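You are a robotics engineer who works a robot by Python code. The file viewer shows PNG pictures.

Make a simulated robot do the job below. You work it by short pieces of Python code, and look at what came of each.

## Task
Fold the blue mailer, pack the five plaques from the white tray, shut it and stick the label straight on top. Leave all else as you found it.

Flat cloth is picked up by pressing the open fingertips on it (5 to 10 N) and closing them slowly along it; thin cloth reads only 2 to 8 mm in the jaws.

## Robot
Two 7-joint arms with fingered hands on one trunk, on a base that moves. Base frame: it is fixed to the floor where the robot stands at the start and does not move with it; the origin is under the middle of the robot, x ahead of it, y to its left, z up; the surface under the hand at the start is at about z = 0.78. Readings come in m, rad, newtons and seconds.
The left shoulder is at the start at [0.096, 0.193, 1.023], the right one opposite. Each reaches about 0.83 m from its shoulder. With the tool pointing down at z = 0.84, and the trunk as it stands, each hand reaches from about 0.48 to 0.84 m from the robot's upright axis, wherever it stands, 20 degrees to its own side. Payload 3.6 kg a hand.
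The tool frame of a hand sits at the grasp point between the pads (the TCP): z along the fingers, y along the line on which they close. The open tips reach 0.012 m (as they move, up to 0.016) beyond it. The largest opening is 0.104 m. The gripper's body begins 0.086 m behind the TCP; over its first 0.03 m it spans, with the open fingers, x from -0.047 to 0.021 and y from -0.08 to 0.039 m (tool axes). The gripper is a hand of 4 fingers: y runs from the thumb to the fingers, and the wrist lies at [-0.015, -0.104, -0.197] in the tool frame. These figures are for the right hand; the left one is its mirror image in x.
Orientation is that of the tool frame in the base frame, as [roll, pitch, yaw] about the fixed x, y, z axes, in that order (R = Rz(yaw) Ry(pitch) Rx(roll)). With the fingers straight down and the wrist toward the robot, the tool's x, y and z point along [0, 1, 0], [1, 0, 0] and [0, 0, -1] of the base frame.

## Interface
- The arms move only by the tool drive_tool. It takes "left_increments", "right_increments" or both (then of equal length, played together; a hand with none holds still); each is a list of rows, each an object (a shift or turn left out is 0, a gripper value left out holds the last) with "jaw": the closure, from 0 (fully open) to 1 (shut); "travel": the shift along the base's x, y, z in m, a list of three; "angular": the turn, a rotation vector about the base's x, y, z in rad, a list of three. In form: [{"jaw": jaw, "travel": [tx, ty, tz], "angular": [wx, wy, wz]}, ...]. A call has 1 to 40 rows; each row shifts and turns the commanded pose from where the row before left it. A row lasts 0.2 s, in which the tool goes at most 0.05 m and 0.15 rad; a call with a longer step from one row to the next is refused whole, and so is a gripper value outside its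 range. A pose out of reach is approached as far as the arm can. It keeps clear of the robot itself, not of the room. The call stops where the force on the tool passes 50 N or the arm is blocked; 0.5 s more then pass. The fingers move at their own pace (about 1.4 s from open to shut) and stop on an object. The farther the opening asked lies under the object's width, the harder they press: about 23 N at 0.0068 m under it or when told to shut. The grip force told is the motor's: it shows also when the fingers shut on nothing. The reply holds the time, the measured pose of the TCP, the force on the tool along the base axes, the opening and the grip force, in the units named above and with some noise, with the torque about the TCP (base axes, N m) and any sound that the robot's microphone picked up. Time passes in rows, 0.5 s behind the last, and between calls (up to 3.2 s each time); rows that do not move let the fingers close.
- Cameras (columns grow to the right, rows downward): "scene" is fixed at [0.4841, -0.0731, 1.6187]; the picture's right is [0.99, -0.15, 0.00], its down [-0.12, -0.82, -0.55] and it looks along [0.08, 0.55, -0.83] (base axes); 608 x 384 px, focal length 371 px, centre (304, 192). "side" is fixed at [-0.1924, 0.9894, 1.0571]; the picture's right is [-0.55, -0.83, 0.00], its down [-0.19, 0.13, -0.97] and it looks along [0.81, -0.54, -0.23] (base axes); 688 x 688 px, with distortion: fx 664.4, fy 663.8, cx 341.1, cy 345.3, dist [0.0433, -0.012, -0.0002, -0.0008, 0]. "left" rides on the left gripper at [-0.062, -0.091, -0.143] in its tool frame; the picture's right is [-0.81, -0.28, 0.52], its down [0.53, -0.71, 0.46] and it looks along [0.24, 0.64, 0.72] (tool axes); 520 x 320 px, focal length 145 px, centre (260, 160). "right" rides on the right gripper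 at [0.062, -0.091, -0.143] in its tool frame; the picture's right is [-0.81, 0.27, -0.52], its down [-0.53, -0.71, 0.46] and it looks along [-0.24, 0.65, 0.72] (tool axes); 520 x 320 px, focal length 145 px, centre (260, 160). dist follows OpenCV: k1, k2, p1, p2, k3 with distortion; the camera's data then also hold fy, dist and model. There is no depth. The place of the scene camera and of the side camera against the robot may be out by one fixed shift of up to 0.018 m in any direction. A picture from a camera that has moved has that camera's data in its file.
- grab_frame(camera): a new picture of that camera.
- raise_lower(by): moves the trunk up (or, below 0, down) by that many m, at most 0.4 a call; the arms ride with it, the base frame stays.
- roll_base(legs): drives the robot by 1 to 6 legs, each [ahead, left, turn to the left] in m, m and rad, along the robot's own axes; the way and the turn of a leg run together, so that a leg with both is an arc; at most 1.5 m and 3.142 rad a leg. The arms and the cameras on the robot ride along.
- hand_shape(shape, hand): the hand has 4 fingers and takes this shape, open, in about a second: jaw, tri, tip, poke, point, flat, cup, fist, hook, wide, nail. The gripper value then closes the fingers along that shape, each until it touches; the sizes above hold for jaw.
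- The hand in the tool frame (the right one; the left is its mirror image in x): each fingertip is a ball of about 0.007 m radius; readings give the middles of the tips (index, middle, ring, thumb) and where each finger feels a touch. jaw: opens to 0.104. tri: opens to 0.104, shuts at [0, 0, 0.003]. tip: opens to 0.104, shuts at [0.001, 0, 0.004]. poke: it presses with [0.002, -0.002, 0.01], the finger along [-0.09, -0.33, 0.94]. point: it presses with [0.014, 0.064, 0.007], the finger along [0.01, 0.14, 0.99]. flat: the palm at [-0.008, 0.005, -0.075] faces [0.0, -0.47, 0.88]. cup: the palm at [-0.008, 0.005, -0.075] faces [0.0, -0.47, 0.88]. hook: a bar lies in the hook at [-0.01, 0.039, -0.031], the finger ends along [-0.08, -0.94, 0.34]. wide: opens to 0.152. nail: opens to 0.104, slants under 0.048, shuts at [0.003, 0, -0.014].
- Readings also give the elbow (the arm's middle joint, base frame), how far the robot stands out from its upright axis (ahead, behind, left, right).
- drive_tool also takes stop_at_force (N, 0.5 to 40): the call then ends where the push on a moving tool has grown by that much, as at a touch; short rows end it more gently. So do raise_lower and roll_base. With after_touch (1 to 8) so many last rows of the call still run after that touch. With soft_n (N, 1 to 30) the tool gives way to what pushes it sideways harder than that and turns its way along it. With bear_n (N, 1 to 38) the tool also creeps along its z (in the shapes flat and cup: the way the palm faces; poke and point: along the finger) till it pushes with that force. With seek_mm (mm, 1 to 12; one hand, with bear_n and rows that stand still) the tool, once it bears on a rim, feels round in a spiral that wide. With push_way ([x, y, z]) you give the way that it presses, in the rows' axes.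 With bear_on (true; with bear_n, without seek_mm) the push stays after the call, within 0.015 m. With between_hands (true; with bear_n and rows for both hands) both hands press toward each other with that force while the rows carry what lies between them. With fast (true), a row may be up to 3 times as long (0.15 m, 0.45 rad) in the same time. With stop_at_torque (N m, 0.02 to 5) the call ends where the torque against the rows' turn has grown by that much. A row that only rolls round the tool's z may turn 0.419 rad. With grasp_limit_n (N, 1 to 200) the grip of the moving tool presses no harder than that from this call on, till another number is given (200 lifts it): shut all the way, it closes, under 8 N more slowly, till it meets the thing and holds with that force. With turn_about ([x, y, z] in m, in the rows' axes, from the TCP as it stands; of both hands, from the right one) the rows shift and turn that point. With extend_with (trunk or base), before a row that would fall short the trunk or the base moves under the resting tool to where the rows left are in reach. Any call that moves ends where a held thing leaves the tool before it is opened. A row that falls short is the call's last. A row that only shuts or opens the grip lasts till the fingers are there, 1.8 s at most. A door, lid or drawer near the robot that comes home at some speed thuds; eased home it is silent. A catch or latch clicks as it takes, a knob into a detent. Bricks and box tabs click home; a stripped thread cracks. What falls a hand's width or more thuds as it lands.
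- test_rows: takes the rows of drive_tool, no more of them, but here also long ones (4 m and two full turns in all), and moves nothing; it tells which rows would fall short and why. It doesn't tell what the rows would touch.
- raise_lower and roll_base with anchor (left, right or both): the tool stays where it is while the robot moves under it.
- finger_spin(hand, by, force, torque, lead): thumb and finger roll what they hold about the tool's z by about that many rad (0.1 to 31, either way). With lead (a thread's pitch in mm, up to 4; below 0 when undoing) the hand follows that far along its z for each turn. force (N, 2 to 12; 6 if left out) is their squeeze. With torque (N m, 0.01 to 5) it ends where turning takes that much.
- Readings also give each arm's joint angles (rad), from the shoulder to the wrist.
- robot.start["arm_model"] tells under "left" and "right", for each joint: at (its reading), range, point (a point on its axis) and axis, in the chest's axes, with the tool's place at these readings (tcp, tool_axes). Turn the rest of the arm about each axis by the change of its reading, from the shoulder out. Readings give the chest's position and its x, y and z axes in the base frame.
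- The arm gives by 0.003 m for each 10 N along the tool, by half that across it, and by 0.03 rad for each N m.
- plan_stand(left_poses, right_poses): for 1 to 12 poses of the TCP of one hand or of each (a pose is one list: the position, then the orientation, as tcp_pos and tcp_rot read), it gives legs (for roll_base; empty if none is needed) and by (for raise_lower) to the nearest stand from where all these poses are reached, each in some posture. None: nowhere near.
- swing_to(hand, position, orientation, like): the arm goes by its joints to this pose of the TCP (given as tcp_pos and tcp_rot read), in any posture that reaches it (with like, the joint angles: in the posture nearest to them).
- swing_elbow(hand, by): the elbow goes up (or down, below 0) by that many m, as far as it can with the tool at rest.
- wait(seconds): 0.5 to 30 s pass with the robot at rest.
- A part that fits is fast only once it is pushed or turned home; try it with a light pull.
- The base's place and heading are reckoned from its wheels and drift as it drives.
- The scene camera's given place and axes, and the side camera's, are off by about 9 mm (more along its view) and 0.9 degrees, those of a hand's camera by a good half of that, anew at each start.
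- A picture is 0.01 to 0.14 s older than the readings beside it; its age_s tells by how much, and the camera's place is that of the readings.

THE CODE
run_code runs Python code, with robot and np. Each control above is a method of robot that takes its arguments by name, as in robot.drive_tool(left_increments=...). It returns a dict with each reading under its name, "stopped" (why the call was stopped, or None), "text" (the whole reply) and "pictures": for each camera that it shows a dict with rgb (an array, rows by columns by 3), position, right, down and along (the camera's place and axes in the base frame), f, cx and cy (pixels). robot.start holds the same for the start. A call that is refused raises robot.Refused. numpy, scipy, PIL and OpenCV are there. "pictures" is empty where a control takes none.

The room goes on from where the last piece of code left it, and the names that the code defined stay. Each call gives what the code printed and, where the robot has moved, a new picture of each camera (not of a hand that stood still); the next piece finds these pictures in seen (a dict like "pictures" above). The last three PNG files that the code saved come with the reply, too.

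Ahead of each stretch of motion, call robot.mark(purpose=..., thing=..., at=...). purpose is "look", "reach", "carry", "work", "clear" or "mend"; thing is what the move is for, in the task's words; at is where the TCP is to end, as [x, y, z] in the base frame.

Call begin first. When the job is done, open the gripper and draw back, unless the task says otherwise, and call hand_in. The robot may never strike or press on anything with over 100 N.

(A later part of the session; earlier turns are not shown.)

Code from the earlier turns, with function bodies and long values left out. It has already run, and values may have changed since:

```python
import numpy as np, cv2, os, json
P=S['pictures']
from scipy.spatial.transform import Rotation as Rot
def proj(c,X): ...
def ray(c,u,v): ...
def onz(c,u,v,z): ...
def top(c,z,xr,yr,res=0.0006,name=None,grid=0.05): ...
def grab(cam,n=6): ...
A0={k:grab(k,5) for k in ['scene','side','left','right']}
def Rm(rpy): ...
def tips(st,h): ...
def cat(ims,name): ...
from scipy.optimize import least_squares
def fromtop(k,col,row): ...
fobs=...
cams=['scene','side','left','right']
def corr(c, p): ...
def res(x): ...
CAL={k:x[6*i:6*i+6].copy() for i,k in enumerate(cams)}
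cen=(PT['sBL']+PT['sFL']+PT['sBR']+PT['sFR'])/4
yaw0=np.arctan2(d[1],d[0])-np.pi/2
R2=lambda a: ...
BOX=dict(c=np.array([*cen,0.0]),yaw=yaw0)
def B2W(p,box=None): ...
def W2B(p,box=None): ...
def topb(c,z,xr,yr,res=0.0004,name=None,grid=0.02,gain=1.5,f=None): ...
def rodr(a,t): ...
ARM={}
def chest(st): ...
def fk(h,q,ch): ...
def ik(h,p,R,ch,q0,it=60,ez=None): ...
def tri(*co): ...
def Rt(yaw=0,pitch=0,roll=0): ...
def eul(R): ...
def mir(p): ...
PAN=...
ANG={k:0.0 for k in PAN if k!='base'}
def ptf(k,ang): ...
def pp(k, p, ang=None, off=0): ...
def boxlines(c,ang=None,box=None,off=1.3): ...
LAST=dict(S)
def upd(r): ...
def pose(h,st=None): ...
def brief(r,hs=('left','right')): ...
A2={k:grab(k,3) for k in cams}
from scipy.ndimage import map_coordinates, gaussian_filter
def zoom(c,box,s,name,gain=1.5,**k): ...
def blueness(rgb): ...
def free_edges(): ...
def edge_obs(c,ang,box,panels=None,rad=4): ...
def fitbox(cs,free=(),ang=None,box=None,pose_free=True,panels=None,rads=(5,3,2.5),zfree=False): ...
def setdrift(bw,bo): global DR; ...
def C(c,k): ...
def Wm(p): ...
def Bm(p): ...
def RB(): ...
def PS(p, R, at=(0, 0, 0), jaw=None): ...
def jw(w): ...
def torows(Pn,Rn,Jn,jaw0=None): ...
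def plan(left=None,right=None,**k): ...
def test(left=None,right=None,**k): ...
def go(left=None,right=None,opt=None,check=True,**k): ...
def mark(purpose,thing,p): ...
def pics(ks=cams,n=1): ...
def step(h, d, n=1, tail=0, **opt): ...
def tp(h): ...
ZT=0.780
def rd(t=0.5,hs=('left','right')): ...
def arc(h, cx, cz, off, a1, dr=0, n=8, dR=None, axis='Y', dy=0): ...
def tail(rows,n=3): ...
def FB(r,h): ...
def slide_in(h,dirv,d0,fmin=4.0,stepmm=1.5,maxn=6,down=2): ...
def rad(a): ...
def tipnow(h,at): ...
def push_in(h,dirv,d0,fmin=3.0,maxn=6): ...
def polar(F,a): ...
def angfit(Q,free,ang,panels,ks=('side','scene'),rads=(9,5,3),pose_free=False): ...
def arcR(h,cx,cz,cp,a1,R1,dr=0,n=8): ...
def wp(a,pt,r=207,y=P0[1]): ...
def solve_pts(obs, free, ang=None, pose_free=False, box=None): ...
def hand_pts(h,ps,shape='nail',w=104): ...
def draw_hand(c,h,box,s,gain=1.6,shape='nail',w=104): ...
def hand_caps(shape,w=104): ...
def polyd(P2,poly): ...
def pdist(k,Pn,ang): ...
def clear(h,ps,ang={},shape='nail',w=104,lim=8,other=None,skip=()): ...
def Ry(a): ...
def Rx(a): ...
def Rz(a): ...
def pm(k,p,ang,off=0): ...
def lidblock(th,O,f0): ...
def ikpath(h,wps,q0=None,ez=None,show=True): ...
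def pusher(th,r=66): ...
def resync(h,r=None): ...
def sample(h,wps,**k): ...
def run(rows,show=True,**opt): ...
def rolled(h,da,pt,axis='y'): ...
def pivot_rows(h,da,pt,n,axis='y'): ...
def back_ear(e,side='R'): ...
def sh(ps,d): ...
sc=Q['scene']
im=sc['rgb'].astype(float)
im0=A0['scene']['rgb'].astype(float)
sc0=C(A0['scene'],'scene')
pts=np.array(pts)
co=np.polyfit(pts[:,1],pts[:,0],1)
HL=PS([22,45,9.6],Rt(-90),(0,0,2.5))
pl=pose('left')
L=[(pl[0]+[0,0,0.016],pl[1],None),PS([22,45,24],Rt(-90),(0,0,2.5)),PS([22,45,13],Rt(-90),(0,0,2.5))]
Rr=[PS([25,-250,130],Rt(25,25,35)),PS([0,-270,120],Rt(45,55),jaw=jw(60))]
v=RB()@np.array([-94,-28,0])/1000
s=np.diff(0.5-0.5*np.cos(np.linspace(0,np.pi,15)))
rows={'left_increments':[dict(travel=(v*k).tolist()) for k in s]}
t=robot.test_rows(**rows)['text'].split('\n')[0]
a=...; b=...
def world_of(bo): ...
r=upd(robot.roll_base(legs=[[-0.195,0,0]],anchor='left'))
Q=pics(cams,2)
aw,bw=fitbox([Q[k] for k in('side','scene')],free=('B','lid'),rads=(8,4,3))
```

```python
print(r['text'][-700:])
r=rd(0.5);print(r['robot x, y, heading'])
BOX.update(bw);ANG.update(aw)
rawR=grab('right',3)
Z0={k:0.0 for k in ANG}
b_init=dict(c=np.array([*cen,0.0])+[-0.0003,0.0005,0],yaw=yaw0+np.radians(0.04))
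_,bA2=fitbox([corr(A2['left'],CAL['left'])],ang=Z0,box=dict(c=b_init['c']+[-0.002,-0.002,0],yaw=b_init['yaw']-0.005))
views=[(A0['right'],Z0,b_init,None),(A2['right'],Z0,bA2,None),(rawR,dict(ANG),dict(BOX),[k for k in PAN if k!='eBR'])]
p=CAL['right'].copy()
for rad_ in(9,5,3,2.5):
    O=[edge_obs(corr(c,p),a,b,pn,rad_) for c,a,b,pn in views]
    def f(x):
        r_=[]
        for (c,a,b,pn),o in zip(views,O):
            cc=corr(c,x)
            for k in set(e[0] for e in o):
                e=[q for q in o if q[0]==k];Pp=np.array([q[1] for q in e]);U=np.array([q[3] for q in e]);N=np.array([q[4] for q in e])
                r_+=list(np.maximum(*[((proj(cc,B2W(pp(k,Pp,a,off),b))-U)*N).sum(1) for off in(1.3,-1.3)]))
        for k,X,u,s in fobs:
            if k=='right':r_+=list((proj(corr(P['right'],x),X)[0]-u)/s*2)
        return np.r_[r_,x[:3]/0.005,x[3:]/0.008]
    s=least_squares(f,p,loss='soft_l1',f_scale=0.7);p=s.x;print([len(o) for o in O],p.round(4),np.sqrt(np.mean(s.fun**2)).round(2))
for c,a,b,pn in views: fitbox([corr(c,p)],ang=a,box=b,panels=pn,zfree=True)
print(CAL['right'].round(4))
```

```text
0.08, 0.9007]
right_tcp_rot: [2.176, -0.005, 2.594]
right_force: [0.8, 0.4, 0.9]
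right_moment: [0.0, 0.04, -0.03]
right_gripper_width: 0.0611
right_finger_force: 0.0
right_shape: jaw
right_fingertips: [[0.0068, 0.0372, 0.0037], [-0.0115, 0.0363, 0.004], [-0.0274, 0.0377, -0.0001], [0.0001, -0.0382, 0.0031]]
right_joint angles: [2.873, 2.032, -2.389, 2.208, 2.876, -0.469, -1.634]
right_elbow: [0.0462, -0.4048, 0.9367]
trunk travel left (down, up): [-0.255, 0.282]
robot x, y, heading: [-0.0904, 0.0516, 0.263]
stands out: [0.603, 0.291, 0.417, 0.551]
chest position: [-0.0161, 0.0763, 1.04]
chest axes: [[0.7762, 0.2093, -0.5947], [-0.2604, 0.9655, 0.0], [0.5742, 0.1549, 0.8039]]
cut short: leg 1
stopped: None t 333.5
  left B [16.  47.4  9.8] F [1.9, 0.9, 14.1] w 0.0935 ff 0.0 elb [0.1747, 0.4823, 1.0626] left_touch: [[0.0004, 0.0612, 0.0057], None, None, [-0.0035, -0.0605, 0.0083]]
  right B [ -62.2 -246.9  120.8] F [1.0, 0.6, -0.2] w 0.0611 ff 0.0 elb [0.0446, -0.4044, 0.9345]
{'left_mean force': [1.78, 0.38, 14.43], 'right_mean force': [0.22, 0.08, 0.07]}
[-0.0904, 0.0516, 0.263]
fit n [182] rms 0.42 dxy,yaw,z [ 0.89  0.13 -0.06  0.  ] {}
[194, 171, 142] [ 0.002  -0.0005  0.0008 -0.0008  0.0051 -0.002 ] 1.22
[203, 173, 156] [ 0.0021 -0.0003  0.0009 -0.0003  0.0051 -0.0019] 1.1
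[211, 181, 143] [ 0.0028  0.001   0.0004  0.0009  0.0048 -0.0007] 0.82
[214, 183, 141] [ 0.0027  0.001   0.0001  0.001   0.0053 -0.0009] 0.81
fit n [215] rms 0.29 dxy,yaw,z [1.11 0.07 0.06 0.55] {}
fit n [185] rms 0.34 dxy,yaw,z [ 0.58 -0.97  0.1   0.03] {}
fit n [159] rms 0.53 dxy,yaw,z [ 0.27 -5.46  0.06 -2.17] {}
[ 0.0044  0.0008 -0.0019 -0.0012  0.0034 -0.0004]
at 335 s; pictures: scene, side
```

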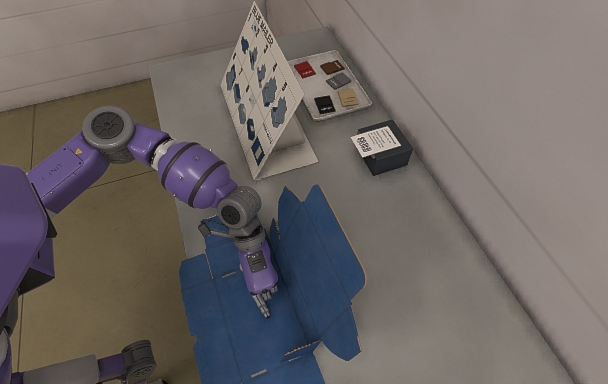

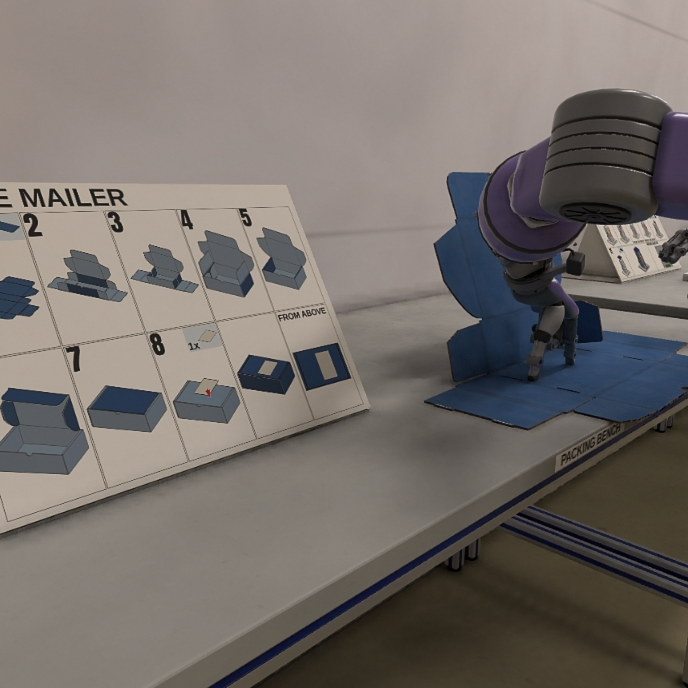

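```python
CAL['right']=p.copy()
print('robot in box frame',Bm([*LAST['robot x, y, heading'][:2],ZT]).round(),np.degrees(LAST['robot x, y, heading'][2]-BOX['yaw']))
OL=hand_pts('left',pose('left'))
T60=np.array([0.1,-38,3.0])
def front(th,Y=-72,y0=52):
    ang=dict(F=th);R=Rt(np.interp(th,[0,90,143],[y0,y0-8,28]),np.interp(th,[0,30,90,143],[60,58,42,22]))
    rr=np.interp(th,[0,40,60],[73,69,66]);off=np.interp(th,[0,20,40],[-13,-11,-9.2])
    p=pm('F',[-76-rr,Y],ang,off);return PS(p,R,T60),ang,p
for th in(0,10,20,30,45,60,75,90,110,130,143):
    ps,ang,p_=front(th);print(th,p_.round(),[c for c in clear('right',ps,ang,'jaw',60,other=OL,lim=9)])
pre=PS(front(0)[2]+[-22,-6,-6],RB().T@front(0)[0][1],T60)
via=PS([-175,-150,50],Rt(50,58),T60)
W=[via,pre]+[front(t)[0] for t in(0,20,45,75,110,143)]
test(None,W)
for q0 in(LAST['right_joint angles'],[1.9,1.2,-1.4,2.2,2.0,-0.7,-0.5],[1.9,1.2,-1.4,2.2,-1.1,0.7,2.0],[1.9,1.2,-1.4,2.2,-1.1,0.7,-2.5]):
    print();ikpath('right',W[1:],q0,ez=0.95)
```

```text
robot in box frame [-513.   -4.   -0.] 1.6464541280927494
0 [-149.  -72.  -12.] ['th-F -3', 'th-table -18']
10 [-149.  -72.    2.] ['th-F -3', 'th-table -4']
20 [-146.  -72.   15.] ['th-F -2']
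30 [-142.  -72.   28.] ['th-F -2']
45 [-131.  -72.   43.] ['th-F -1']
60 [-117.  -72.   54.] ['th-F -0']
75 [-102.  -72.   63.] ['th-F -0']
90 [-85. -72.  67.] ['th-F 0']
110 [-62. -72.  66.] ['th-F 1', 'f-other palm 30']
130 [-41. -72.  58.] ['th-F 1', 'f-other palm 22']
143 [-29. -72.  48.] ['th-F 1', 'f-other palm 24']
19 rows: ['right hand would fall short: row 5, 6, 7, 8, 9, 11, 12, 13, 15 (row 5: joint 4 at its end (1 is at the shoulder); short by 0.017 m and 0.0 rad; another posture of the arm reaches the last pose; with extend_with the robot looks for a place from which the rows are in reach)']

  q [ 2.94  1.9  -2.54  2.48  2.83 -0.33 -1.6 ] err 193.3 elb [-451. -492.  174.] wr [-217. -322.  168.] d 0.250
  q [ 2.94  1.84 -2.54  2.48  2.83 -0.27 -1.58] err 186.2 elb [-439. -495.  185.] wr [-211. -317.  173.] d 0.250
  q [ 2.94  1.83 -2.54  2.48  2.83 -0.24 -1.57] err 163.5 elb [-436. -496.  188.] wr [-210. -315.  174.] d 0.250
  q [ 2.94  1.68 -2.54  2.48  2.83 -0.09 -1.48] err 135.2 elb [-401. -501.  219.] wr [-197. -298.  187.] d 0.250
  q [ 1.21  1.3  -1.    2.48  2.83  0.31 -1.68] err 44.0 elb [-334. -482.  168.] wr [-193. -231.  138.] d 0.250
  q [ 2.88  0.92 -2.54  2.48  2.83  0.71 -1.03] err 51.8 elb [-233. -422.  355.] wr [-167. -184.  203.] d 0.250
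  q [ 2.94  0.85 -2.54  2.19  2.83  0.29 -0.8 ] err 156.2 elb [-228. -408.  376.] wr [ -86. -201.  230.] d 0.328

  q [-0.03  0.85 -0.13  2.43  2.83 -0.27 -2.29] err 0.4 elb [-514. -425.   67.] wr [-286. -250.   25.] d 0.264
  q [ 0.1   0.88 -0.2   2.41  2.83 -0.21 -2.24] err 0.4 elb [-487. -428.   58.] wr [-264. -244.   31.] d 0.269
  q [ 0.12  0.92 -0.18  2.48  2.83 -0.11 -2.18] err 9.3 elb [-476. -437.   66.] wr [-262. -242.   56.] d 0.250
  q [ 0.35  1.07 -0.29  2.48  2.49  0.04 -1.67] err 38.0 elb [-423. -459.   89.] wr [-231. -242.   85.] d 0.250
  q [ 1.21  1.3  -1.    2.48  2.83  0.31 -1.68] err 44.0 elb [-334. -482.  168.] wr [-193. -231.  138.] d 0.250
  q [ 2.88  0.92 -2.54  2.48  2.83  0.71 -1.03] err 51.8 elb [-233. -422.  355.] wr [-167. -184.  203.] d 0.250
  q [ 2.94  0.85 -2.54  2.19  2.83  0.29 -0.8 ] err 156.2 elb [-228. -408.  376.] wr [ -86. -201.  230.] d 0.328

  q [ 0.64  1.35 -1.02  2.43  1.17  0.59 -0.54] err 0.1 elb [-389. -488.  155.] wr [-286. -250.   25.] d 0.264
  q [ 1.1   1.34 -1.43  2.41  1.31  0.63 -0.6 ] err 0.0 elb [-357. -485.  162.] wr [-264. -244.   31.] d 0.269
  q [ 1.06  1.37 -1.31  2.48  1.45  0.57 -0.69] err 9.4 elb [-362. -489.  170.] wr [-262. -242.   56.] d 0.250
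  q [ 0.99  1.36 -1.06  2.48  1.71  0.41 -0.79] err 38.0 elb [-360. -488.  169.] wr [-231. -242.   85.] d 0.250
  q [ 1.21  1.3  -1.    2.48  2.83  0.31 -1.68] err 44.0 elb [-334. -482.  168.] wr [-193. -231.  138.] d 0.250
  q [ 2.88  0.92 -2.54  2.48  2.83  0.71 -1.03] err 51.8 elb [-233. -422.  355.] wr [-167. -184.  203.] d 0.250
  q [ 2.94  0.85 -2.54  2.19  2.83  0.29 -0.8 ] err 156.2 elb [-228. -408.  376.] wr [ -86. -201.  230.] d 0.328

  q [ 0.02  1.02 -0.25  2.43 -2.75 -0.28 -2.97] err 0.4 elb [-481. -453.   93.] wr [-286. -250.   25.] d 0.264
  q [ 0.16  1.02 -0.31  2.41 -2.69 -0.22 -2.97] err 0.5 elb [-460. -451.   82.] wr [-264. -244.   31.] d 0.269
  q [ 0.15  1.   -0.23  2.48 -2.64 -0.12 -2.97] err 9.3 elb [-462. -450.   81.] wr [-262. -242.   56.] d 0.250
  q [ 0.33  1.04 -0.25  2.48 -2.83  0.03 -2.64] err 38.0 elb [-428. -455.   82.] wr [-231. -243.   85.] d 0.250
  q [ 0.81  1.16 -0.53  2.48 -2.83  0.31 -2.37] err 44.0 elb [-357. -468.  117.] wr [-193. -231.  138.] d 0.250
  q [ 1.58  1.15 -1.13  2.48 -2.76  0.74 -2.13] err 18.9 elb [-275. -459.  169.] wr [-170. -190.  192.] d 0.250
  q [ 1.76  0.97 -1.23  2.38 -2.62  1.11 -2.1 ] err 0.0 elb [-222. -425.  170.] wr [-142. -149.  209.] d 0.277
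at 337 s; pictures: scene, side
```

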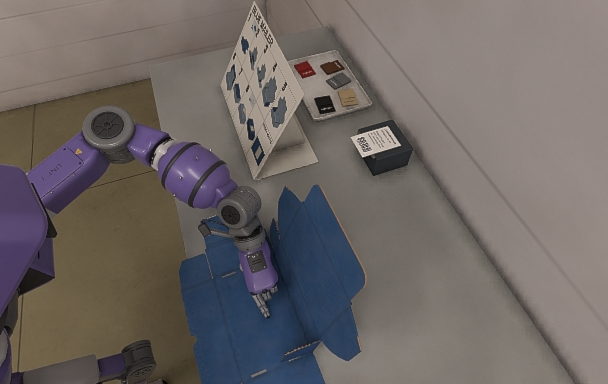

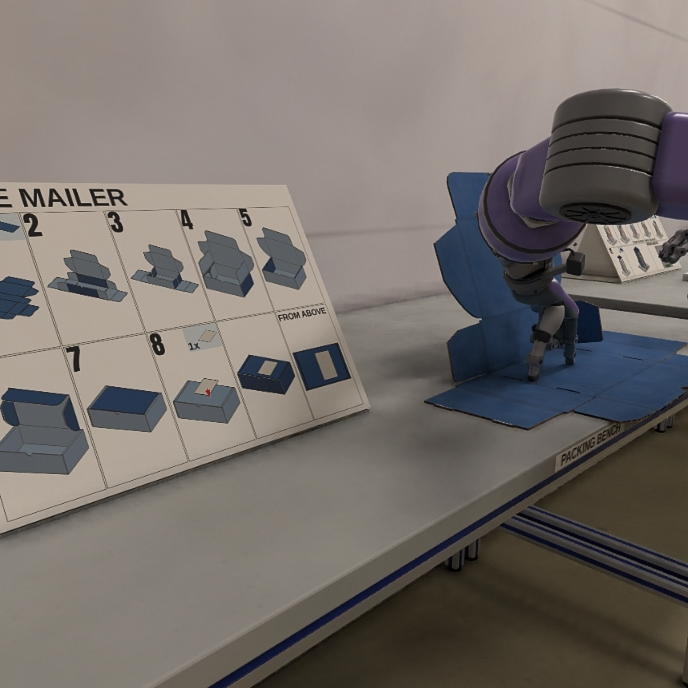

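```python
import inspect
Q=pics()
from PIL import Image
a=zoom(Q['scene'],(100,60,500,384),3,'a.png',1.2,lines=boxlines(Q['scene']))
b=zoom(Q['side'],(100,200,688,600),2,'b.png',1.3)
cat([zoom(Q['left'],(0,0,520,320),2,None,1.3),zoom(Q['right'],(0,0,520,320),2,None,1.3)],'c.png')
```

```text
at 340 s; pictures: a.png, b.png
```

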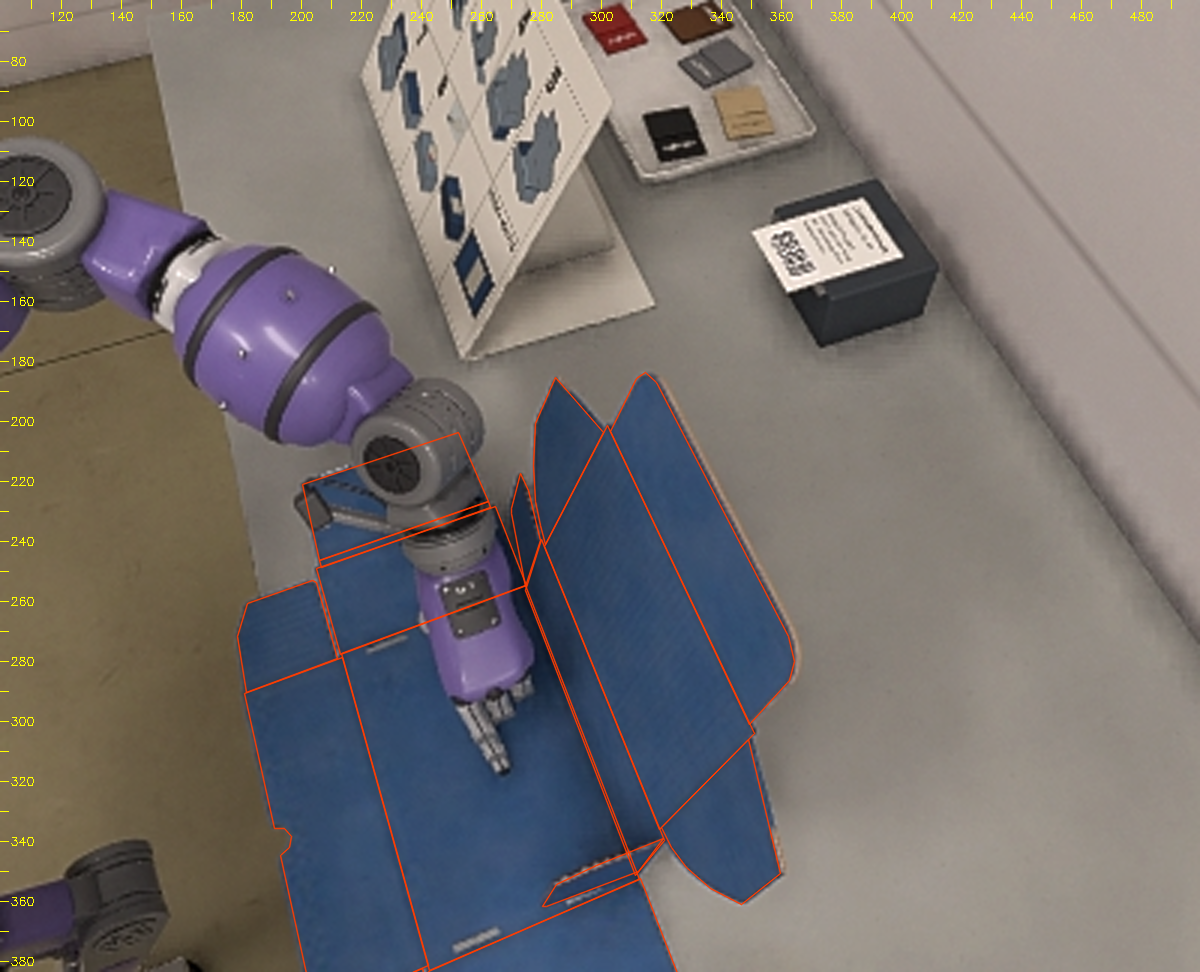

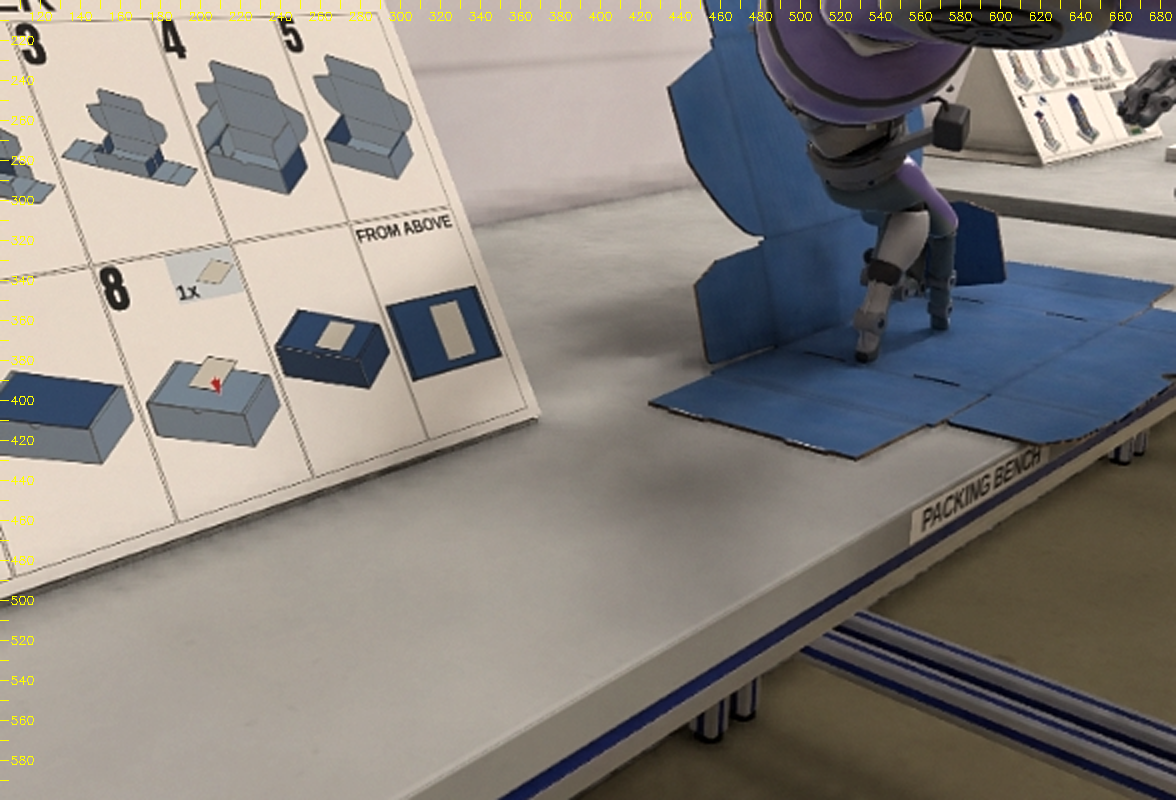

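```python
a=zoom(Q['left'],(0,0,520,320),2,'a.png',1.3,lines=boxlines(Q['left']));b=zoom(Q['right'],(0,0,520,320),2,'b.png',1.3,lines=boxlines(Q['right']))
c=zoom(Q['side'],(0,100,400,520),2.5,'c.png',1.2)
print(ARM['right']['rng']);print(LAST['right_joint angles'],LAST['left_joint angles'])
```

```text
[[-1.15192  2.96706]
 [-0.40143  2.56563]
 [-2.56563  2.56563]
 [ 0.03491  2.51327]
 [-2.86234  2.86234]
 [-2.00713  2.00713]
 [-3.00197  3.00197]]
[2.873, 2.032, -2.389, 2.208, 2.876, -0.469, -1.634] [-0.756, 2.557, 1.192, 1.6, 2.206, -0.831, -0.88]
at 340 s; pictures: a.png, b.png, c.png
```

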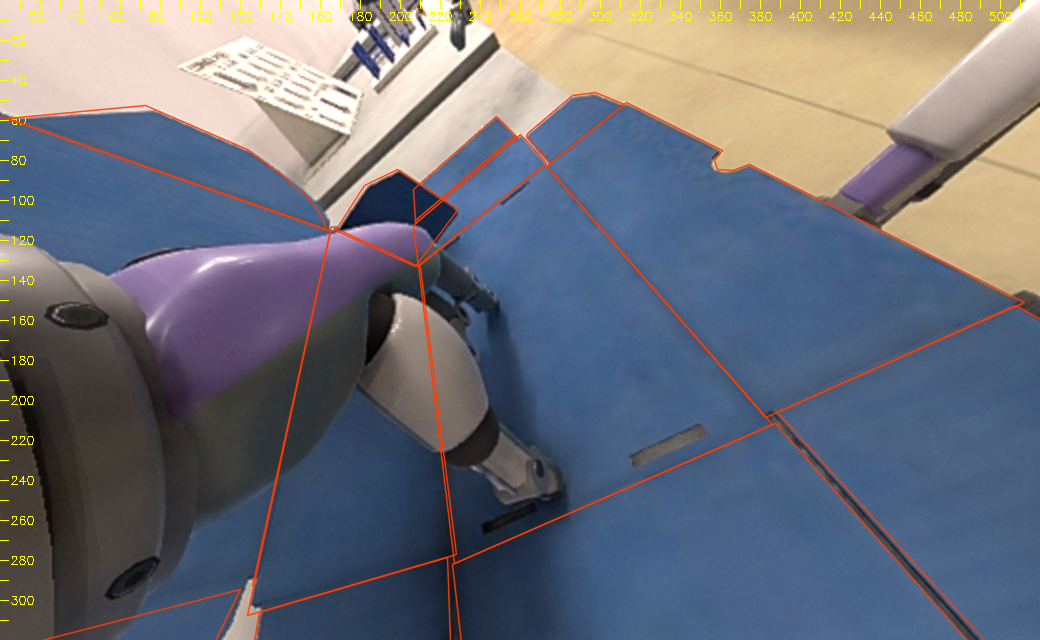

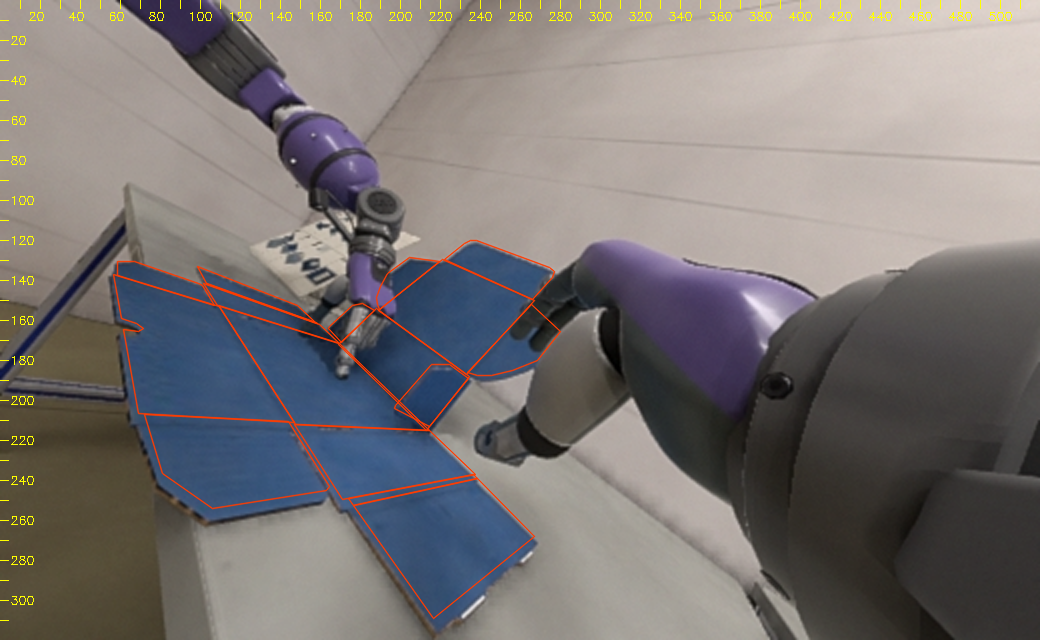

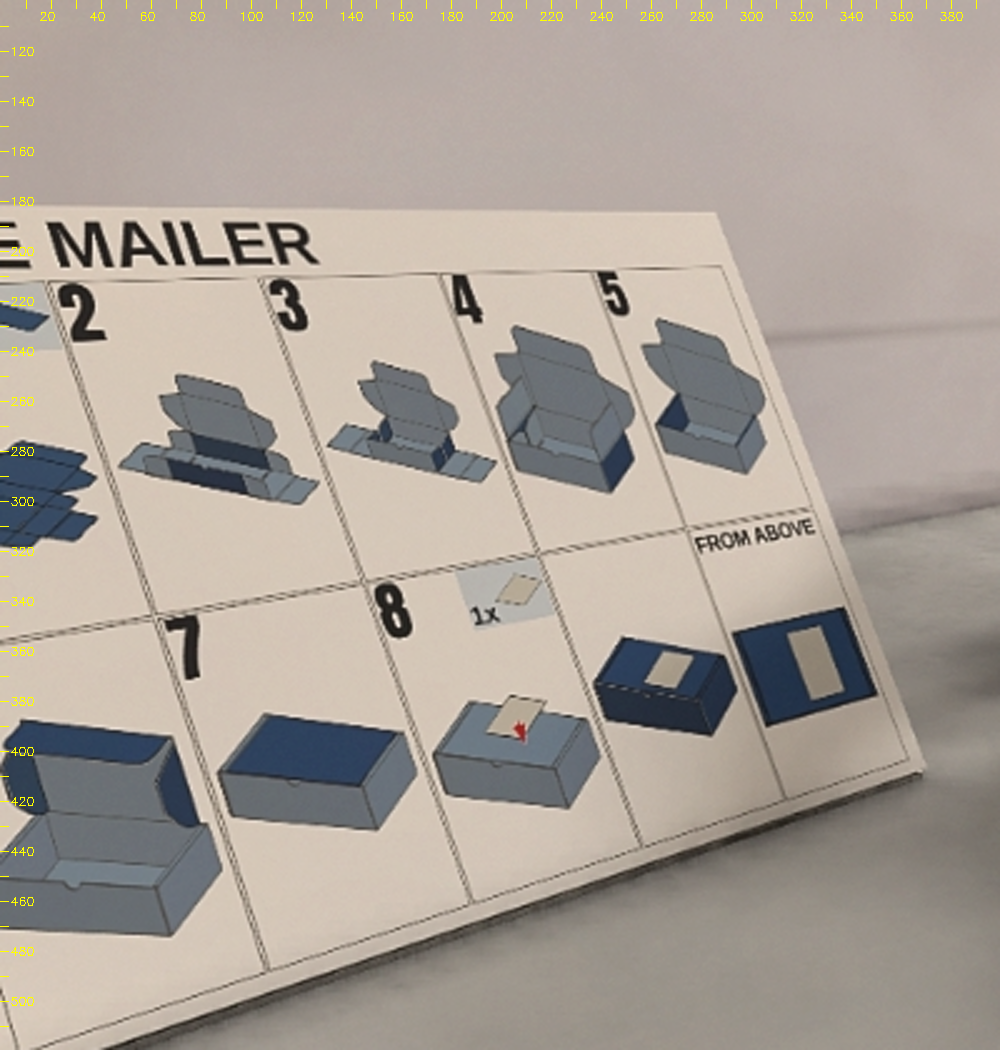

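```python
ch0=chest(LAST);print(ch0, Bm(ch0[0]))
def ikp(h,wps,q0,dz=0,dx=0,show=True,ez=None):
    ch=(ch0[0]+[0,0,dz]+RB()@np.array([dx,0,0]),ch0[1]);q=np.array(q0,float);out=[]
    for w in wps:
        q,e,pts=ik(h,w[0],w[1],ch,q,ez=ez);out.append((q,e))
        if show:print('  q',q.round(2),'err %.1f'%(e*1000),'elb',Bm(pts[3]).round(),'wr',Bm(pts[5]).round(),'d %.3f'%np.linalg.norm(pts[5]-pts[1]))
    return out
TH_S=[0,20,40,60,90,110,130,143]
for dz in (0.1,0.16):
    print('dz',dz,'left');ikp('left',[pose('left')],LAST['left_joint angles'],dz)
    print('right cur seed');ikp('right',[pose('right')]+[front(t)[0] for t in TH_S],LAST['right_joint angles'],dz)
    print('right other');ikp('right',[pose('right')]+[front(t)[0] for t in TH_S],[1.9,1.2,-1.4,2.2,-1.1,0.7,2.0],dz)
print(LAST['text'])
```

```text
(array([-0.0163,  0.0762,  1.04  ]), array([[ 0.7763, -0.2604,  0.5741],
       [ 0.2094,  0.9655,  0.1548],
       [-0.5946,  0.    ,  0.804 ]])) [-435.14194227    2.66107371  259.98126894]
dz 0.1 left
  q [-1.12  2.54  1.41  1.53  1.91 -0.83 -0.88] err 10.2 elb [-162.  357.  292.] wr [ 26. 153. 211.] d 0.473
right cur seed
  q [ 2.94  2.12 -2.54  2.07  2.83 -0.63 -1.74] err 56.3 elb [-501. -466.  230.] wr [-215. -442.  192.] d 0.357
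  q [ 2.94  2.54 -2.54  2.44  2.14 -0.84 -1.27] err 233.0 elb [-576. -386.  166.] wr [-289. -359.  194.] d 0.261
  q [ 2.94  2.54 -2.54  2.48  2.08 -0.77 -1.18] err 210.9 elb [-576. -386.  166.] wr [-291. -351.  202.] d 0.250
  q [ 2.94  2.54 -2.54  2.48  1.95 -0.71 -1.03] err 203.6 elb [-576. -386.  166.] wr [-291. -351.  202.] d 0.250
  q [ 2.94  2.18 -2.54  2.48  2.04 -0.5  -0.96] err 186.1 elb [-512. -458.  220.] wr [-248. -343.  240.] d 0.250
  q [ 2.3   1.04 -2.49  2.4   2.2   0.82 -0.97] err 0.0 elb [-231. -444.  341.] wr [-207. -210.  172.] d 0.273
  q [ 2.39  0.93 -2.47  2.39  2.57  0.87 -1.09] err 0.0 elb [-204. -422.  363.] wr [-185. -187.  194.] d 0.275
  q [ 2.53  0.72 -2.54  2.33  2.83  0.93 -1.  ] err 16.5 elb [-168. -376.  403.] wr [-158. -161.  210.] d 0.292
  q [ 2.47  0.72 -2.54  2.25  2.83  0.9  -0.97] err 32.9 elb [-165. -376.  388.] wr [-146. -167.  189.] d 0.312
right other
  q [ 1.54  1.64 -1.68  2.03  0.86  0.78  0.27] err 0.0 elb [-402. -502.  342.] wr [-206. -415.  147.] d 0.367
  q [ 1.32  1.13 -1.87  2.08  1.19  0.89 -0.53] err 0.0 elb [-312. -457.  221.] wr [-264. -244.   31.] d 0.355
  q [ 1.34  1.19 -1.84  2.2   1.29  0.82 -0.63] err 0.0 elb [-320. -466.  235.] wr [-266. -240.   63.] d 0.325
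  q [ 1.38  1.24 -1.78  2.3   1.49  0.72 -0.75] err 0.0 elb [-322. -472.  249.] wr [-258. -234.   98.] d 0.298
  q [ 1.44  1.25 -1.72  2.38  1.81  0.61 -0.97] err 0.0 elb [-318. -474.  258.] wr [-241. -225.  132.] d 0.279
  q [ 1.62  1.21 -1.71  2.4   2.38  0.55 -1.34] err 0.0 elb [-294. -468.  270.] wr [-207. -210.  172.] d 0.273
  q [ 2.02  1.09 -2.02  2.39  2.72  0.74 -1.42] err 0.0 elb [-243. -449.  304.] wr [-185. -187.  194.] d 0.275
  q [ 2.51  0.74 -2.54  2.33  2.83  0.93 -1.02] err 1.7 elb [-171. -381.  398.] wr [-160. -165.  205.] d 0.292
  q [ 2.48  0.77 -2.54  2.29  2.83  0.86 -1.01] err 44.9 elb [-173. -387.  388.] wr [-155. -173.  194.] d 0.301
dz 0.16 left
  q [-1.12  2.54  1.23  1.52  2.   -0.64 -1.  ] err 35.8 elb [-164.  358.  348.] wr [ 10. 167. 218.] d 0.475
right cur seed
  q [ 2.94  2.34 -2.54  2.1   2.51 -0.7  -1.6 ] err 106.6 elb [-544. -428.  253.] wr [-257. -438.  220.] d 0.349
  q [ 2.94  2.54 -2.54  2.34  2.17 -0.92 -1.35] err 283.8 elb [-576. -386.  226.] wr [-287. -382.  233.] d 0.289
  q [ 2.94  2.54 -2.54  2.4   2.12 -0.86 -1.27] err 259.9 elb [-576. -386.  226.] wr [-288. -369.  245.] d 0.273
  q [ 2.94  2.54 -2.54  2.47  2.01 -0.79 -1.15] err 235.8 elb [-576. -386.  226.] wr [-290. -354.  258.] d 0.255
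  q [ 2.94  2.54 -2.54  2.48  1.87 -0.75 -0.99] err 222.1 elb [-576. -386.  226.] wr [-291. -351.  262.] d 0.250
  q [ 2.94  2.22 -2.54  2.48  1.56 -0.55 -0.48] err 233.2 elb [-520. -452.  274.] wr [-252. -345.  296.] d 0.250
  q [ 1.94  0.99 -2.14  2.25 -0.69 -0.78  1.93] err 0.0 elb [-226. -432.  343.] wr [-185. -187.  194.] d 0.313
  q [ 2.03  0.89 -2.15  2.2  -0.37 -0.85  1.83] err 0.0 elb [-198. -410.  354.] wr [-160. -164.  206.] d 0.325
  q [ 2.07  0.82 -2.16  2.15 -0.19 -0.88  1.8 ] err 0.0 elb [-181. -394.  359.] wr [-142. -149.  209.] d 0.339
right other
  q [ 1.22  1.5  -1.49  1.87  0.88  0.88  0.17] err 0.0 elb [-375. -498.  367.] wr [-206. -415.  147.] d 0.403
  q [ 1.03  1.02 -1.6   1.85  0.99  0.89 -0.38] err 0.0 elb [-334. -438.  234.] wr [-264. -244.   31.] d 0.409
  q [ 1.03  1.08 -1.56  1.98  1.09  0.81 -0.48] err 0.0 elb [-340. -449.  249.] wr [-266. -240.   63.] d 0.379
  q [ 1.04  1.13 -1.5   2.1   1.25  0.69 -0.6 ] err 0.0 elb [-342. -457.  262.] wr [-258. -234.   98.] d 0.350
  q [ 1.05  1.15 -1.41  2.19  1.54  0.55 -0.82] err 0.0 elb [-339. -460.  269.] wr [-241. -225.  132.] d 0.328
  q [ 1.18  1.13 -1.37  2.24  2.17  0.45 -1.29] err 0.0 elb [-318. -457.  275.] wr [-207. -210.  172.] d 0.315
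  q [ 1.39  1.07 -1.5   2.25  2.64  0.6  -1.62] err 0.0 elb [-284. -445.  281.] wr [-185. -187.  194.] d 0.313
  q [ 1.97  0.91 -2.08  2.2   2.8   0.83 -1.37] err 0.0 elb [-205. -415.  344.] wr [-160. -164.  206.] d 0.325
  q [ 2.41  0.53 -2.54  2.14  2.83  0.99 -0.82] err 78.8 elb [-133. -325.  442.] wr [-134. -132.  226.] d 0.339
time_s: 333.5
left_tcp_pos: [0.4125, 0.2244, 0.7898]
left_tcp_rot: [-3.118, 0.004, 0.235]
left_force: [1.9, 0.9, 14.1]
left_mean force: [1.78, 0.38, 14.43]
left_still pressing with: 14
left_moment: [-0.41, -0.1, -0.05]
left_gripper_width: 0.0935
left_finger_force: 0.0
left_shape: nail
left_fingertips: [[-0.0006, 0.0612, 0.0007], [0.0094, -0.0036, -0.047], [0.0244, -0.0067, -0.0549], [-0.0014, -0.0556, 0.0009]]
left_touch: [[0.0004, 0.0612, 0.0057], -, -, [-0.0035, -0.0605, 0.0083]]
left_joint angles: [-0.756, 2.557, 1.192, 1.6, 2.206, -0.831, -0.88]
left_elbow: [0.1747, 0.4823, 1.0626]
right_tcp_pos: [0.4059, -0.0801, 0.9008]
right_tcp_rot: [2.176, -0.005, 2.594]
right_force: [1.0, 0.6, -0.2]
right_mean force: [0.22, 0.08, 0.07]
right_moment: [-0.01, 0.02, -0.02]
right_gripper_width: 0.0611
right_finger_force: 0.0
right_shape: jaw
right_fingertips: [[0.0068, 0.0372, 0.0037], [-0.0115, 0.0363, 0.004], [-0.0274, 0.0377, -0.0001], [0.0001, -0.0382, 0.0031]]
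right_joint angles: [2.873, 2.032, -2.389, 2.208, 2.876, -0.469, -1.634]
right_elbow: [0.0446, -0.4044, 0.9345]
trunk travel left (down, up): [-0.255, 0.282]
robot x, y, heading: [-0.0904, 0.0516, 0.263]
stands out: [0.603, 0.292, 0.417, 0.551]
chest position: [-0.0163, 0.0762, 1.04]
chest axes: [[0.7763, 0.2094, -0.5946], [-0.2604, 0.9655, 0.0], [0.5741, 0.1548, 0.804]]
at 340 s; pictures: none, as the robot has not moved
```

```python
tl=tp('left');print(tl)
def piv(ps,Rb,pt):
    Q_=RB()@Rb@RB().T;c=Wm(pt);return (c+Q_@(ps[0]-c),Q_@ps[1],None)
mid=(tl[0]+tl[3])/2
for lean in (12,16,20):
    ps=sh(piv(pose('left'),Ry(-lean),mid),[-7*np.radians(lean),0,0])
    print('lean',lean,'clear',[(t,clear('left',ps,dict(F=t),'nail',104,lim=12,skip=('base',))) for t in (110,125,135,143)])
    for dx in (-0.06,-0.09,-0.12):
        ikp('left',[ps],LAST['left_joint angles'],0,dx)
for dx in (-0.07,-0.1):
    print('right',dx);ikp('right',[pose('right')]+[front(t)[0] for t in TH_S],[1.9,1.2,-1.4,2.2,-1.1,0.7,2.0],0,dx,ez=0.93)
```

```text
[[ 15.8 -13.9   7.6]
 [ 25.9  49.8  56.8]
 [ 41.   52.7  64.7]
 [ 14.9 102.9  10.2]]
lean 12 clear [(110, ['th-sL 6', 'idx-table -1']), (125, ['th-sL 6', 'idx-table -1']), (135, ['idx-F 11', 'th-F 11', 'th-sL 6', 'idx-table -1']), (143, ['idx-F 7', 'th-F 10', 'th-sL 6', 'idx-table -1'])]
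  q [-0.97  2.54  1.5   1.53  1.85 -0.88 -0.85] err 9.2 elb [-216.  357.  236.] wr [-14. 152. 208.] d 0.474
  q [-0.92  2.54  1.42  1.4   1.93 -0.84 -0.91] err 73.5 elb [-246.  358.  247.] wr [-20. 182. 207.] d 0.497
  q [-0.92  2.54  1.41  1.29  1.95 -0.85 -0.96] err 126.7 elb [-276.  358.  246.] wr [-32. 208. 207.] d 0.515
lean 16 clear [(110, ['th-sL 6', 'idx-table -1']), (125, ['palm-F 9', 'idx-F 11', 'th-sL 6', 'idx-table -1']), (135, ['idx-F 6', 'th-F 6', 'th-sL 6', 'idx-table -1']), (143, ['idx-F 4', 'th-F 6', 'th-sL 6', 'idx-table -1'])]
  q [-0.87  2.54  1.34  1.58  1.87 -0.74 -0.85] err 0.0 elb [-217.  358.  259.] wr [-26. 147. 206.] d 0.463
  q [-1.12  2.54  1.72  1.45  1.66 -0.96 -0.86] err 48.1 elb [-250.  357.  202.] wr [-30. 170. 206.] d 0.487
  q [-0.92  2.54  1.41  1.34  1.9  -0.79 -0.95] err 103.4 elb [-276.  358.  246.] wr [-40. 196. 204.] d 0.507
lean 20 clear [(110, ['palm-F 12', 'th-sL 6', 'idx-table -1']), (125, ['palm-F 4', 'idx-F 5', 'th-F 8', 'th-sL 6', 'idx-table -1']), (135, ['palm-F 10', 'idx-F 3', 'th-F 2', 'th-sL 6', 'idx-table -1']), (143, ['idx-F 2', 'th-F 3', 'th-sL 6', 'idx-table -1'])]
  q [-0.76  2.54  1.18  1.65  1.88 -0.59 -0.83] err 0.0 elb [-220.  359.  284.] wr [-40. 147. 203.] d 0.450
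  q [-0.96  2.54  1.46  1.52  1.76 -0.77 -0.88] err 16.5 elb [-246.  357.  238.] wr [-42. 155. 202.] d 0.476
  q [-0.92  2.54  1.4   1.39  1.85 -0.74 -0.94] err 79.2 elb [-276.  358.  246.] wr [-49. 184. 201.] d 0.498
right -0.07
  q [ 2.83  1.67 -2.49  2.01  0.44  0.46  0.92] err 0.2 elb [-473. -501.  221.] wr [-206. -415.  147.] d 0.372
  q [ 2.94  1.76 -2.54  2.48 -0.84  0.1   2.13] err 189.9 elb [-490. -499.  202.] wr [-274. -308.  181.] d 0.250
  q [ 2.94  1.67 -2.54  2.48  0.33 -0.02  1.  ] err 163.0 elb [-470. -501.  220.] wr [-266. -298.  187.] d 0.250
  q [ 1.26  1.28 -1.18  2.39 -1.17 -0.36  2.2 ] err 0.0 elb [-399. -478.  161.] wr [-258. -234.   98.] d 0.275
  q [ 1.24  1.23 -0.99  2.4  -0.36 -0.31  1.48] err 0.0 elb [-390. -472.  151.] wr [-241. -225.  132.] d 0.272
  q [ 1.42  1.13 -0.99  2.34  0.37 -0.47  0.89] err 0.0 elb [-355. -458.  150.] wr [-207. -210.  172.] d 0.288
  q [ 1.56  1.03 -1.03  2.29  0.52 -0.71  0.83] err 0.0 elb [-321. -439.  150.] wr [-185. -187.  194.] d 0.303
  q [ 1.66  0.92 -1.07  2.19  0.59 -0.92  0.82] err 0.0 elb [-291. -416.  150.] wr [-160. -164.  206.] d 0.327
  q [ 1.7   0.85 -1.1   2.12  0.62 -1.02  0.83] err 0.0 elb [-274. -401.  150.] wr [-142. -149.  209.] d 0.346
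right -0.1
  q [ 0.54  1.39 -0.09  1.91  0.13  0.44  1.2 ] err 0.4 elb [-481. -495.  188.] wr [-206. -415.  147.] d 0.395
  q [ 1.34  1.2  -1.4   2.16  1.3   0.49 -0.34] err 0.0 elb [-411. -467.  144.] wr [-264. -244.   31.] d 0.335
  q [ 1.31  1.23 -1.28  2.25  1.52  0.4  -0.52] err 0.0 elb [-417. -471.  150.] wr [-266. -240.   63.] d 0.313
  q [ 1.28  1.22 -1.13  2.3   1.99  0.28 -0.92] err 0.0 elb [-416. -471.  150.] wr [-258. -234.   98.] d 0.300
  q [ 1.37  1.18 -1.07  2.3   2.82  0.26 -1.66] err 0.0 elb [-401. -465.  152.] wr [-241. -225.  132.] d 0.299
  q [ 2.29  1.11 -1.96  2.23  2.83  0.39 -1.33] err 0.9 elb [-344. -453.  251.] wr [-207. -210.  171.] d 0.317
  q [ 2.77  0.83 -2.47  2.17  2.83  0.53 -0.96] err 1.9 elb [-305. -401.  349.] wr [-185. -188.  193.] d 0.333
  q [ 2.78  0.73 -2.54  2.05  2.83  0.44 -0.83] err 46.8 elb [-290. -379.  359.] wr [-157. -190.  185.] d 0.362
  q [ 2.73  0.65 -2.54  1.92  2.83  0.41 -0.73] err 64.7 elb [-273. -359.  356.] wr [-127. -185.  177.] d 0.393
at 340 s; pictures: none, as the robot has not moved
```

```python
def chest_after(leg=(0,0,0),dz=0):
    x,y,hd=LAST['robot x, y, heading'];c,A=chest(LAST);o=np.array([x,y,0]);Rh=Rot.from_euler('z',hd).as_matrix();Rd=Rot.from_euler('z',leg[2]).as_matrix()
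    return (o+Rh@np.array([leg[0],leg[1],dz])+Rd@(c-o),Rd@A)
def ikp(h,wps,q0=None,leg=(0,0,0),dz=0,show=True,ez=None):
    ch=chest_after(leg,dz);q=np.array(LAST[h+'_joint angles'] if q0 is None else q0,float);out=[]
    for w in wps:
        q,e,pts=ik(h,w[0],w[1],ch,q,ez=ez);out.append((q,e))
        if show:print('  q',q.round(2),'err %.1f'%(e*1000),'elb',Bm(pts[3]).round(),'wr',Bm(pts[5]).round(),'d %.3f'%np.linalg.norm(pts[5]-pts[1]))
    return out
for leg in [(-0.03,0,-0.25),(-0.06,0,-0.25),(-0.06,0.04,-0.25),(-0.09,0.04,-0.25),(-0.06,0.04,-0.35),(-0.1,0.06,-0.35)]:
    print(leg);ikp('left',[pose('left')],leg=leg)
WN=44;TN=np.array([1,-(WN/2+7),-14.])
def front2(th,Y=-85,y0=36,p0=30):
    ang=dict(F=th);R=Rt(np.interp(th,[0,90,143],[y0,y0-4,22]),np.interp(th,[0,30,90,143],[p0,p0,22,6]))
    rr=np.interp(th,[0,40,90,143],[67,66,64,64]);off=np.interp(th,[0,20,40],[-12,-9.5,-9])
    p=pm('F',[-76-rr,Y],ang,off);return PS(p,R,TN),ang,p
oth=hand_pts('left',pose('left'),'nail',104)
for t in TH_S:
    ps,ang,p=front2(t);print(t,p.round(),clear('right',ps,ang,'nail',WN,lim=8,other=oth))
for leg in [(-0.06,0.04,-0.25),(-0.08,0.05,-0.32)]:
    print(leg);ikp('right',[pose('right')]+[front2(t)[0] for t in TH_S],[1.5,1.3,-1.0,2.2,2.6,-0.5,-1.5],leg=leg,ez=0.97)
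```

```text
(-0.03, 0, -0.25)
  q [-0.7   2.21  1.12  1.69  2.17 -0.84 -0.89] err 0.0 elb [-158.  352.  284.] wr [ 32. 147. 209.] d 0.442
(-0.06, 0, -0.25)
  q [-0.74  2.26  1.16  1.54  2.23 -0.9  -0.97] err 0.0 elb [-176.  336.  278.] wr [ 32. 147. 209.] d 0.472
(-0.06, 0.04, -0.25)
  q [-0.75  2.36  1.16  1.51  2.22 -0.86 -0.91] err 0.0 elb [-162.  349.  281.] wr [ 32. 147. 209.] d 0.476
(-0.09, 0.04, -0.25)
  q [-0.79  2.42  1.2   1.34  2.27 -0.93 -1.  ] err 0.0 elb [-183.  330.  273.] wr [ 32. 147. 209.] d 0.506
(-0.06, 0.04, -0.35)
  q [-0.7   2.19  1.12  1.61  2.19 -0.84 -0.88] err 0.0 elb [-157.  354.  282.] wr [ 32. 147. 209.] d 0.459
(-0.1, 0.06, -0.35)
  q [-0.77  2.32  1.18  1.38  2.26 -0.91 -0.97] err 0.0 elb [-177.  336.  275.] wr [ 32. 147. 209.] d 0.501
0 [-143.  -85.  -11.] ['th-F 3', 'th-table -27']
20 [-142.  -85.   15.] ['th-F 1', 'th-table -2']
40 [-132.  -85.   37.] ['th-F 0']
60 [-116.  -85.   53.] ['th-F 0']
90 [-85. -85.  65.] ['th-F 0']
110 [-63. -85.  65.] ['th-F 0', 'idx-other palm 39']
130 [-42. -85.  56.] ['th-F 0', 'idx-other palm 36']
143 [-30. -85.  47.] ['th-F 0', 'idx-other palm 39']
(-0.06, 0.04, -0.25)
  q [ 1.23  1.17 -0.68  1.83  2.83 -0.52 -1.57] err 0.2 elb [-491. -465.  147.] wr [-206. -415.  147.] d 0.414
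  q [ 1.96  0.93 -1.84  2.31 -0.06 -0.59  1.39] err 0.0 elb [-379. -442.  190.] wr [-261. -190.  110.] d 0.298
  q [ 1.94  0.95 -1.73  2.35  0.1  -0.63  1.26] err 0.0 elb [-384. -445.  190.] wr [-261. -188.  136.] d 0.286
  q [ 1.93  0.94 -1.61  2.35  0.3  -0.68  1.12] err 0.0 elb [-380. -442.  190.] wr [-251. -185.  161.] d 0.287
  q [ 1.93  0.89 -1.5   2.3   0.51 -0.75  0.98] err 0.0 elb [-367. -435.  190.] wr [-231. -180.  185.] d 0.299
  q [ 1.94  0.8  -1.41  2.17  0.72 -0.82  0.83] err 0.0 elb [-343. -420.  190.] wr [-194. -172.  207.] d 0.332
  q [ 1.96  0.7  -1.37  2.05  0.82 -0.95  0.77] err 0.0 elb [-319. -400.  190.] wr [-163. -157.  220.] d 0.362
  q [ 1.97  0.6  -1.36  1.91  0.89 -1.05  0.74] err 0.0 elb [-297. -379.  190.] wr [-131. -143.  224.] d 0.394
  q [ 1.98  0.55 -1.37  1.82  0.93 -1.1   0.73] err 0.0 elb [-285. -365.  190.] wr [-112. -135.  221.] d 0.414
(-0.08, 0.05, -0.32)
  q [ 1.5   1.05 -0.93  1.68  2.83 -0.56 -1.56] err 0.2 elb [-493. -453.  147.] wr [-206. -415.  147.] d 0.444
  q [ 2.28  0.73 -2.18  2.18  2.83  0.54 -1.29] err 0.6 elb [-374. -417.  251.] wr [-261. -190.  110.] d 0.329
  q [ 2.45  0.68 -2.28  2.22  2.83  0.57 -1.16] err 1.0 elb [-367. -408.  291.] wr [-261. -189.  135.] d 0.319
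  q [ 2.63  0.59 -2.4   2.22  2.83  0.57 -0.98] err 1.4 elb [-358. -386.  340.] wr [-251. -186.  160.] d 0.320
  q [ 2.78  0.46 -2.49  2.17  2.83  0.52 -0.79] err 1.6 elb [-349. -354.  384.] wr [-231. -181.  184.] d 0.334
  q [ 2.87  0.31 -2.54  2.03  2.83  0.4  -0.6 ] err 7.7 elb [-338. -313.  414.] wr [-194. -171.  208.] d 0.367
  q [ 2.84  0.26 -2.54  1.85  2.83  0.21 -0.52] err 28.0 elb [-326. -299.  409.] wr [-152. -174.  215.] d 0.407
  q [ 2.79  0.18 -2.54  1.66  2.83  0.02 -0.43] err 48.0 elb [-310. -280.  399.] wr [-111. -171.  219.] d 0.448
  q [ 2.75  0.14 -2.54  1.53  2.83 -0.1  -0.38] err 59.5 elb [-298. -268.  388.] wr [ -86. -169.  218.] d 0.473
at 340 s; pictures: none, as the robot has not moved
```

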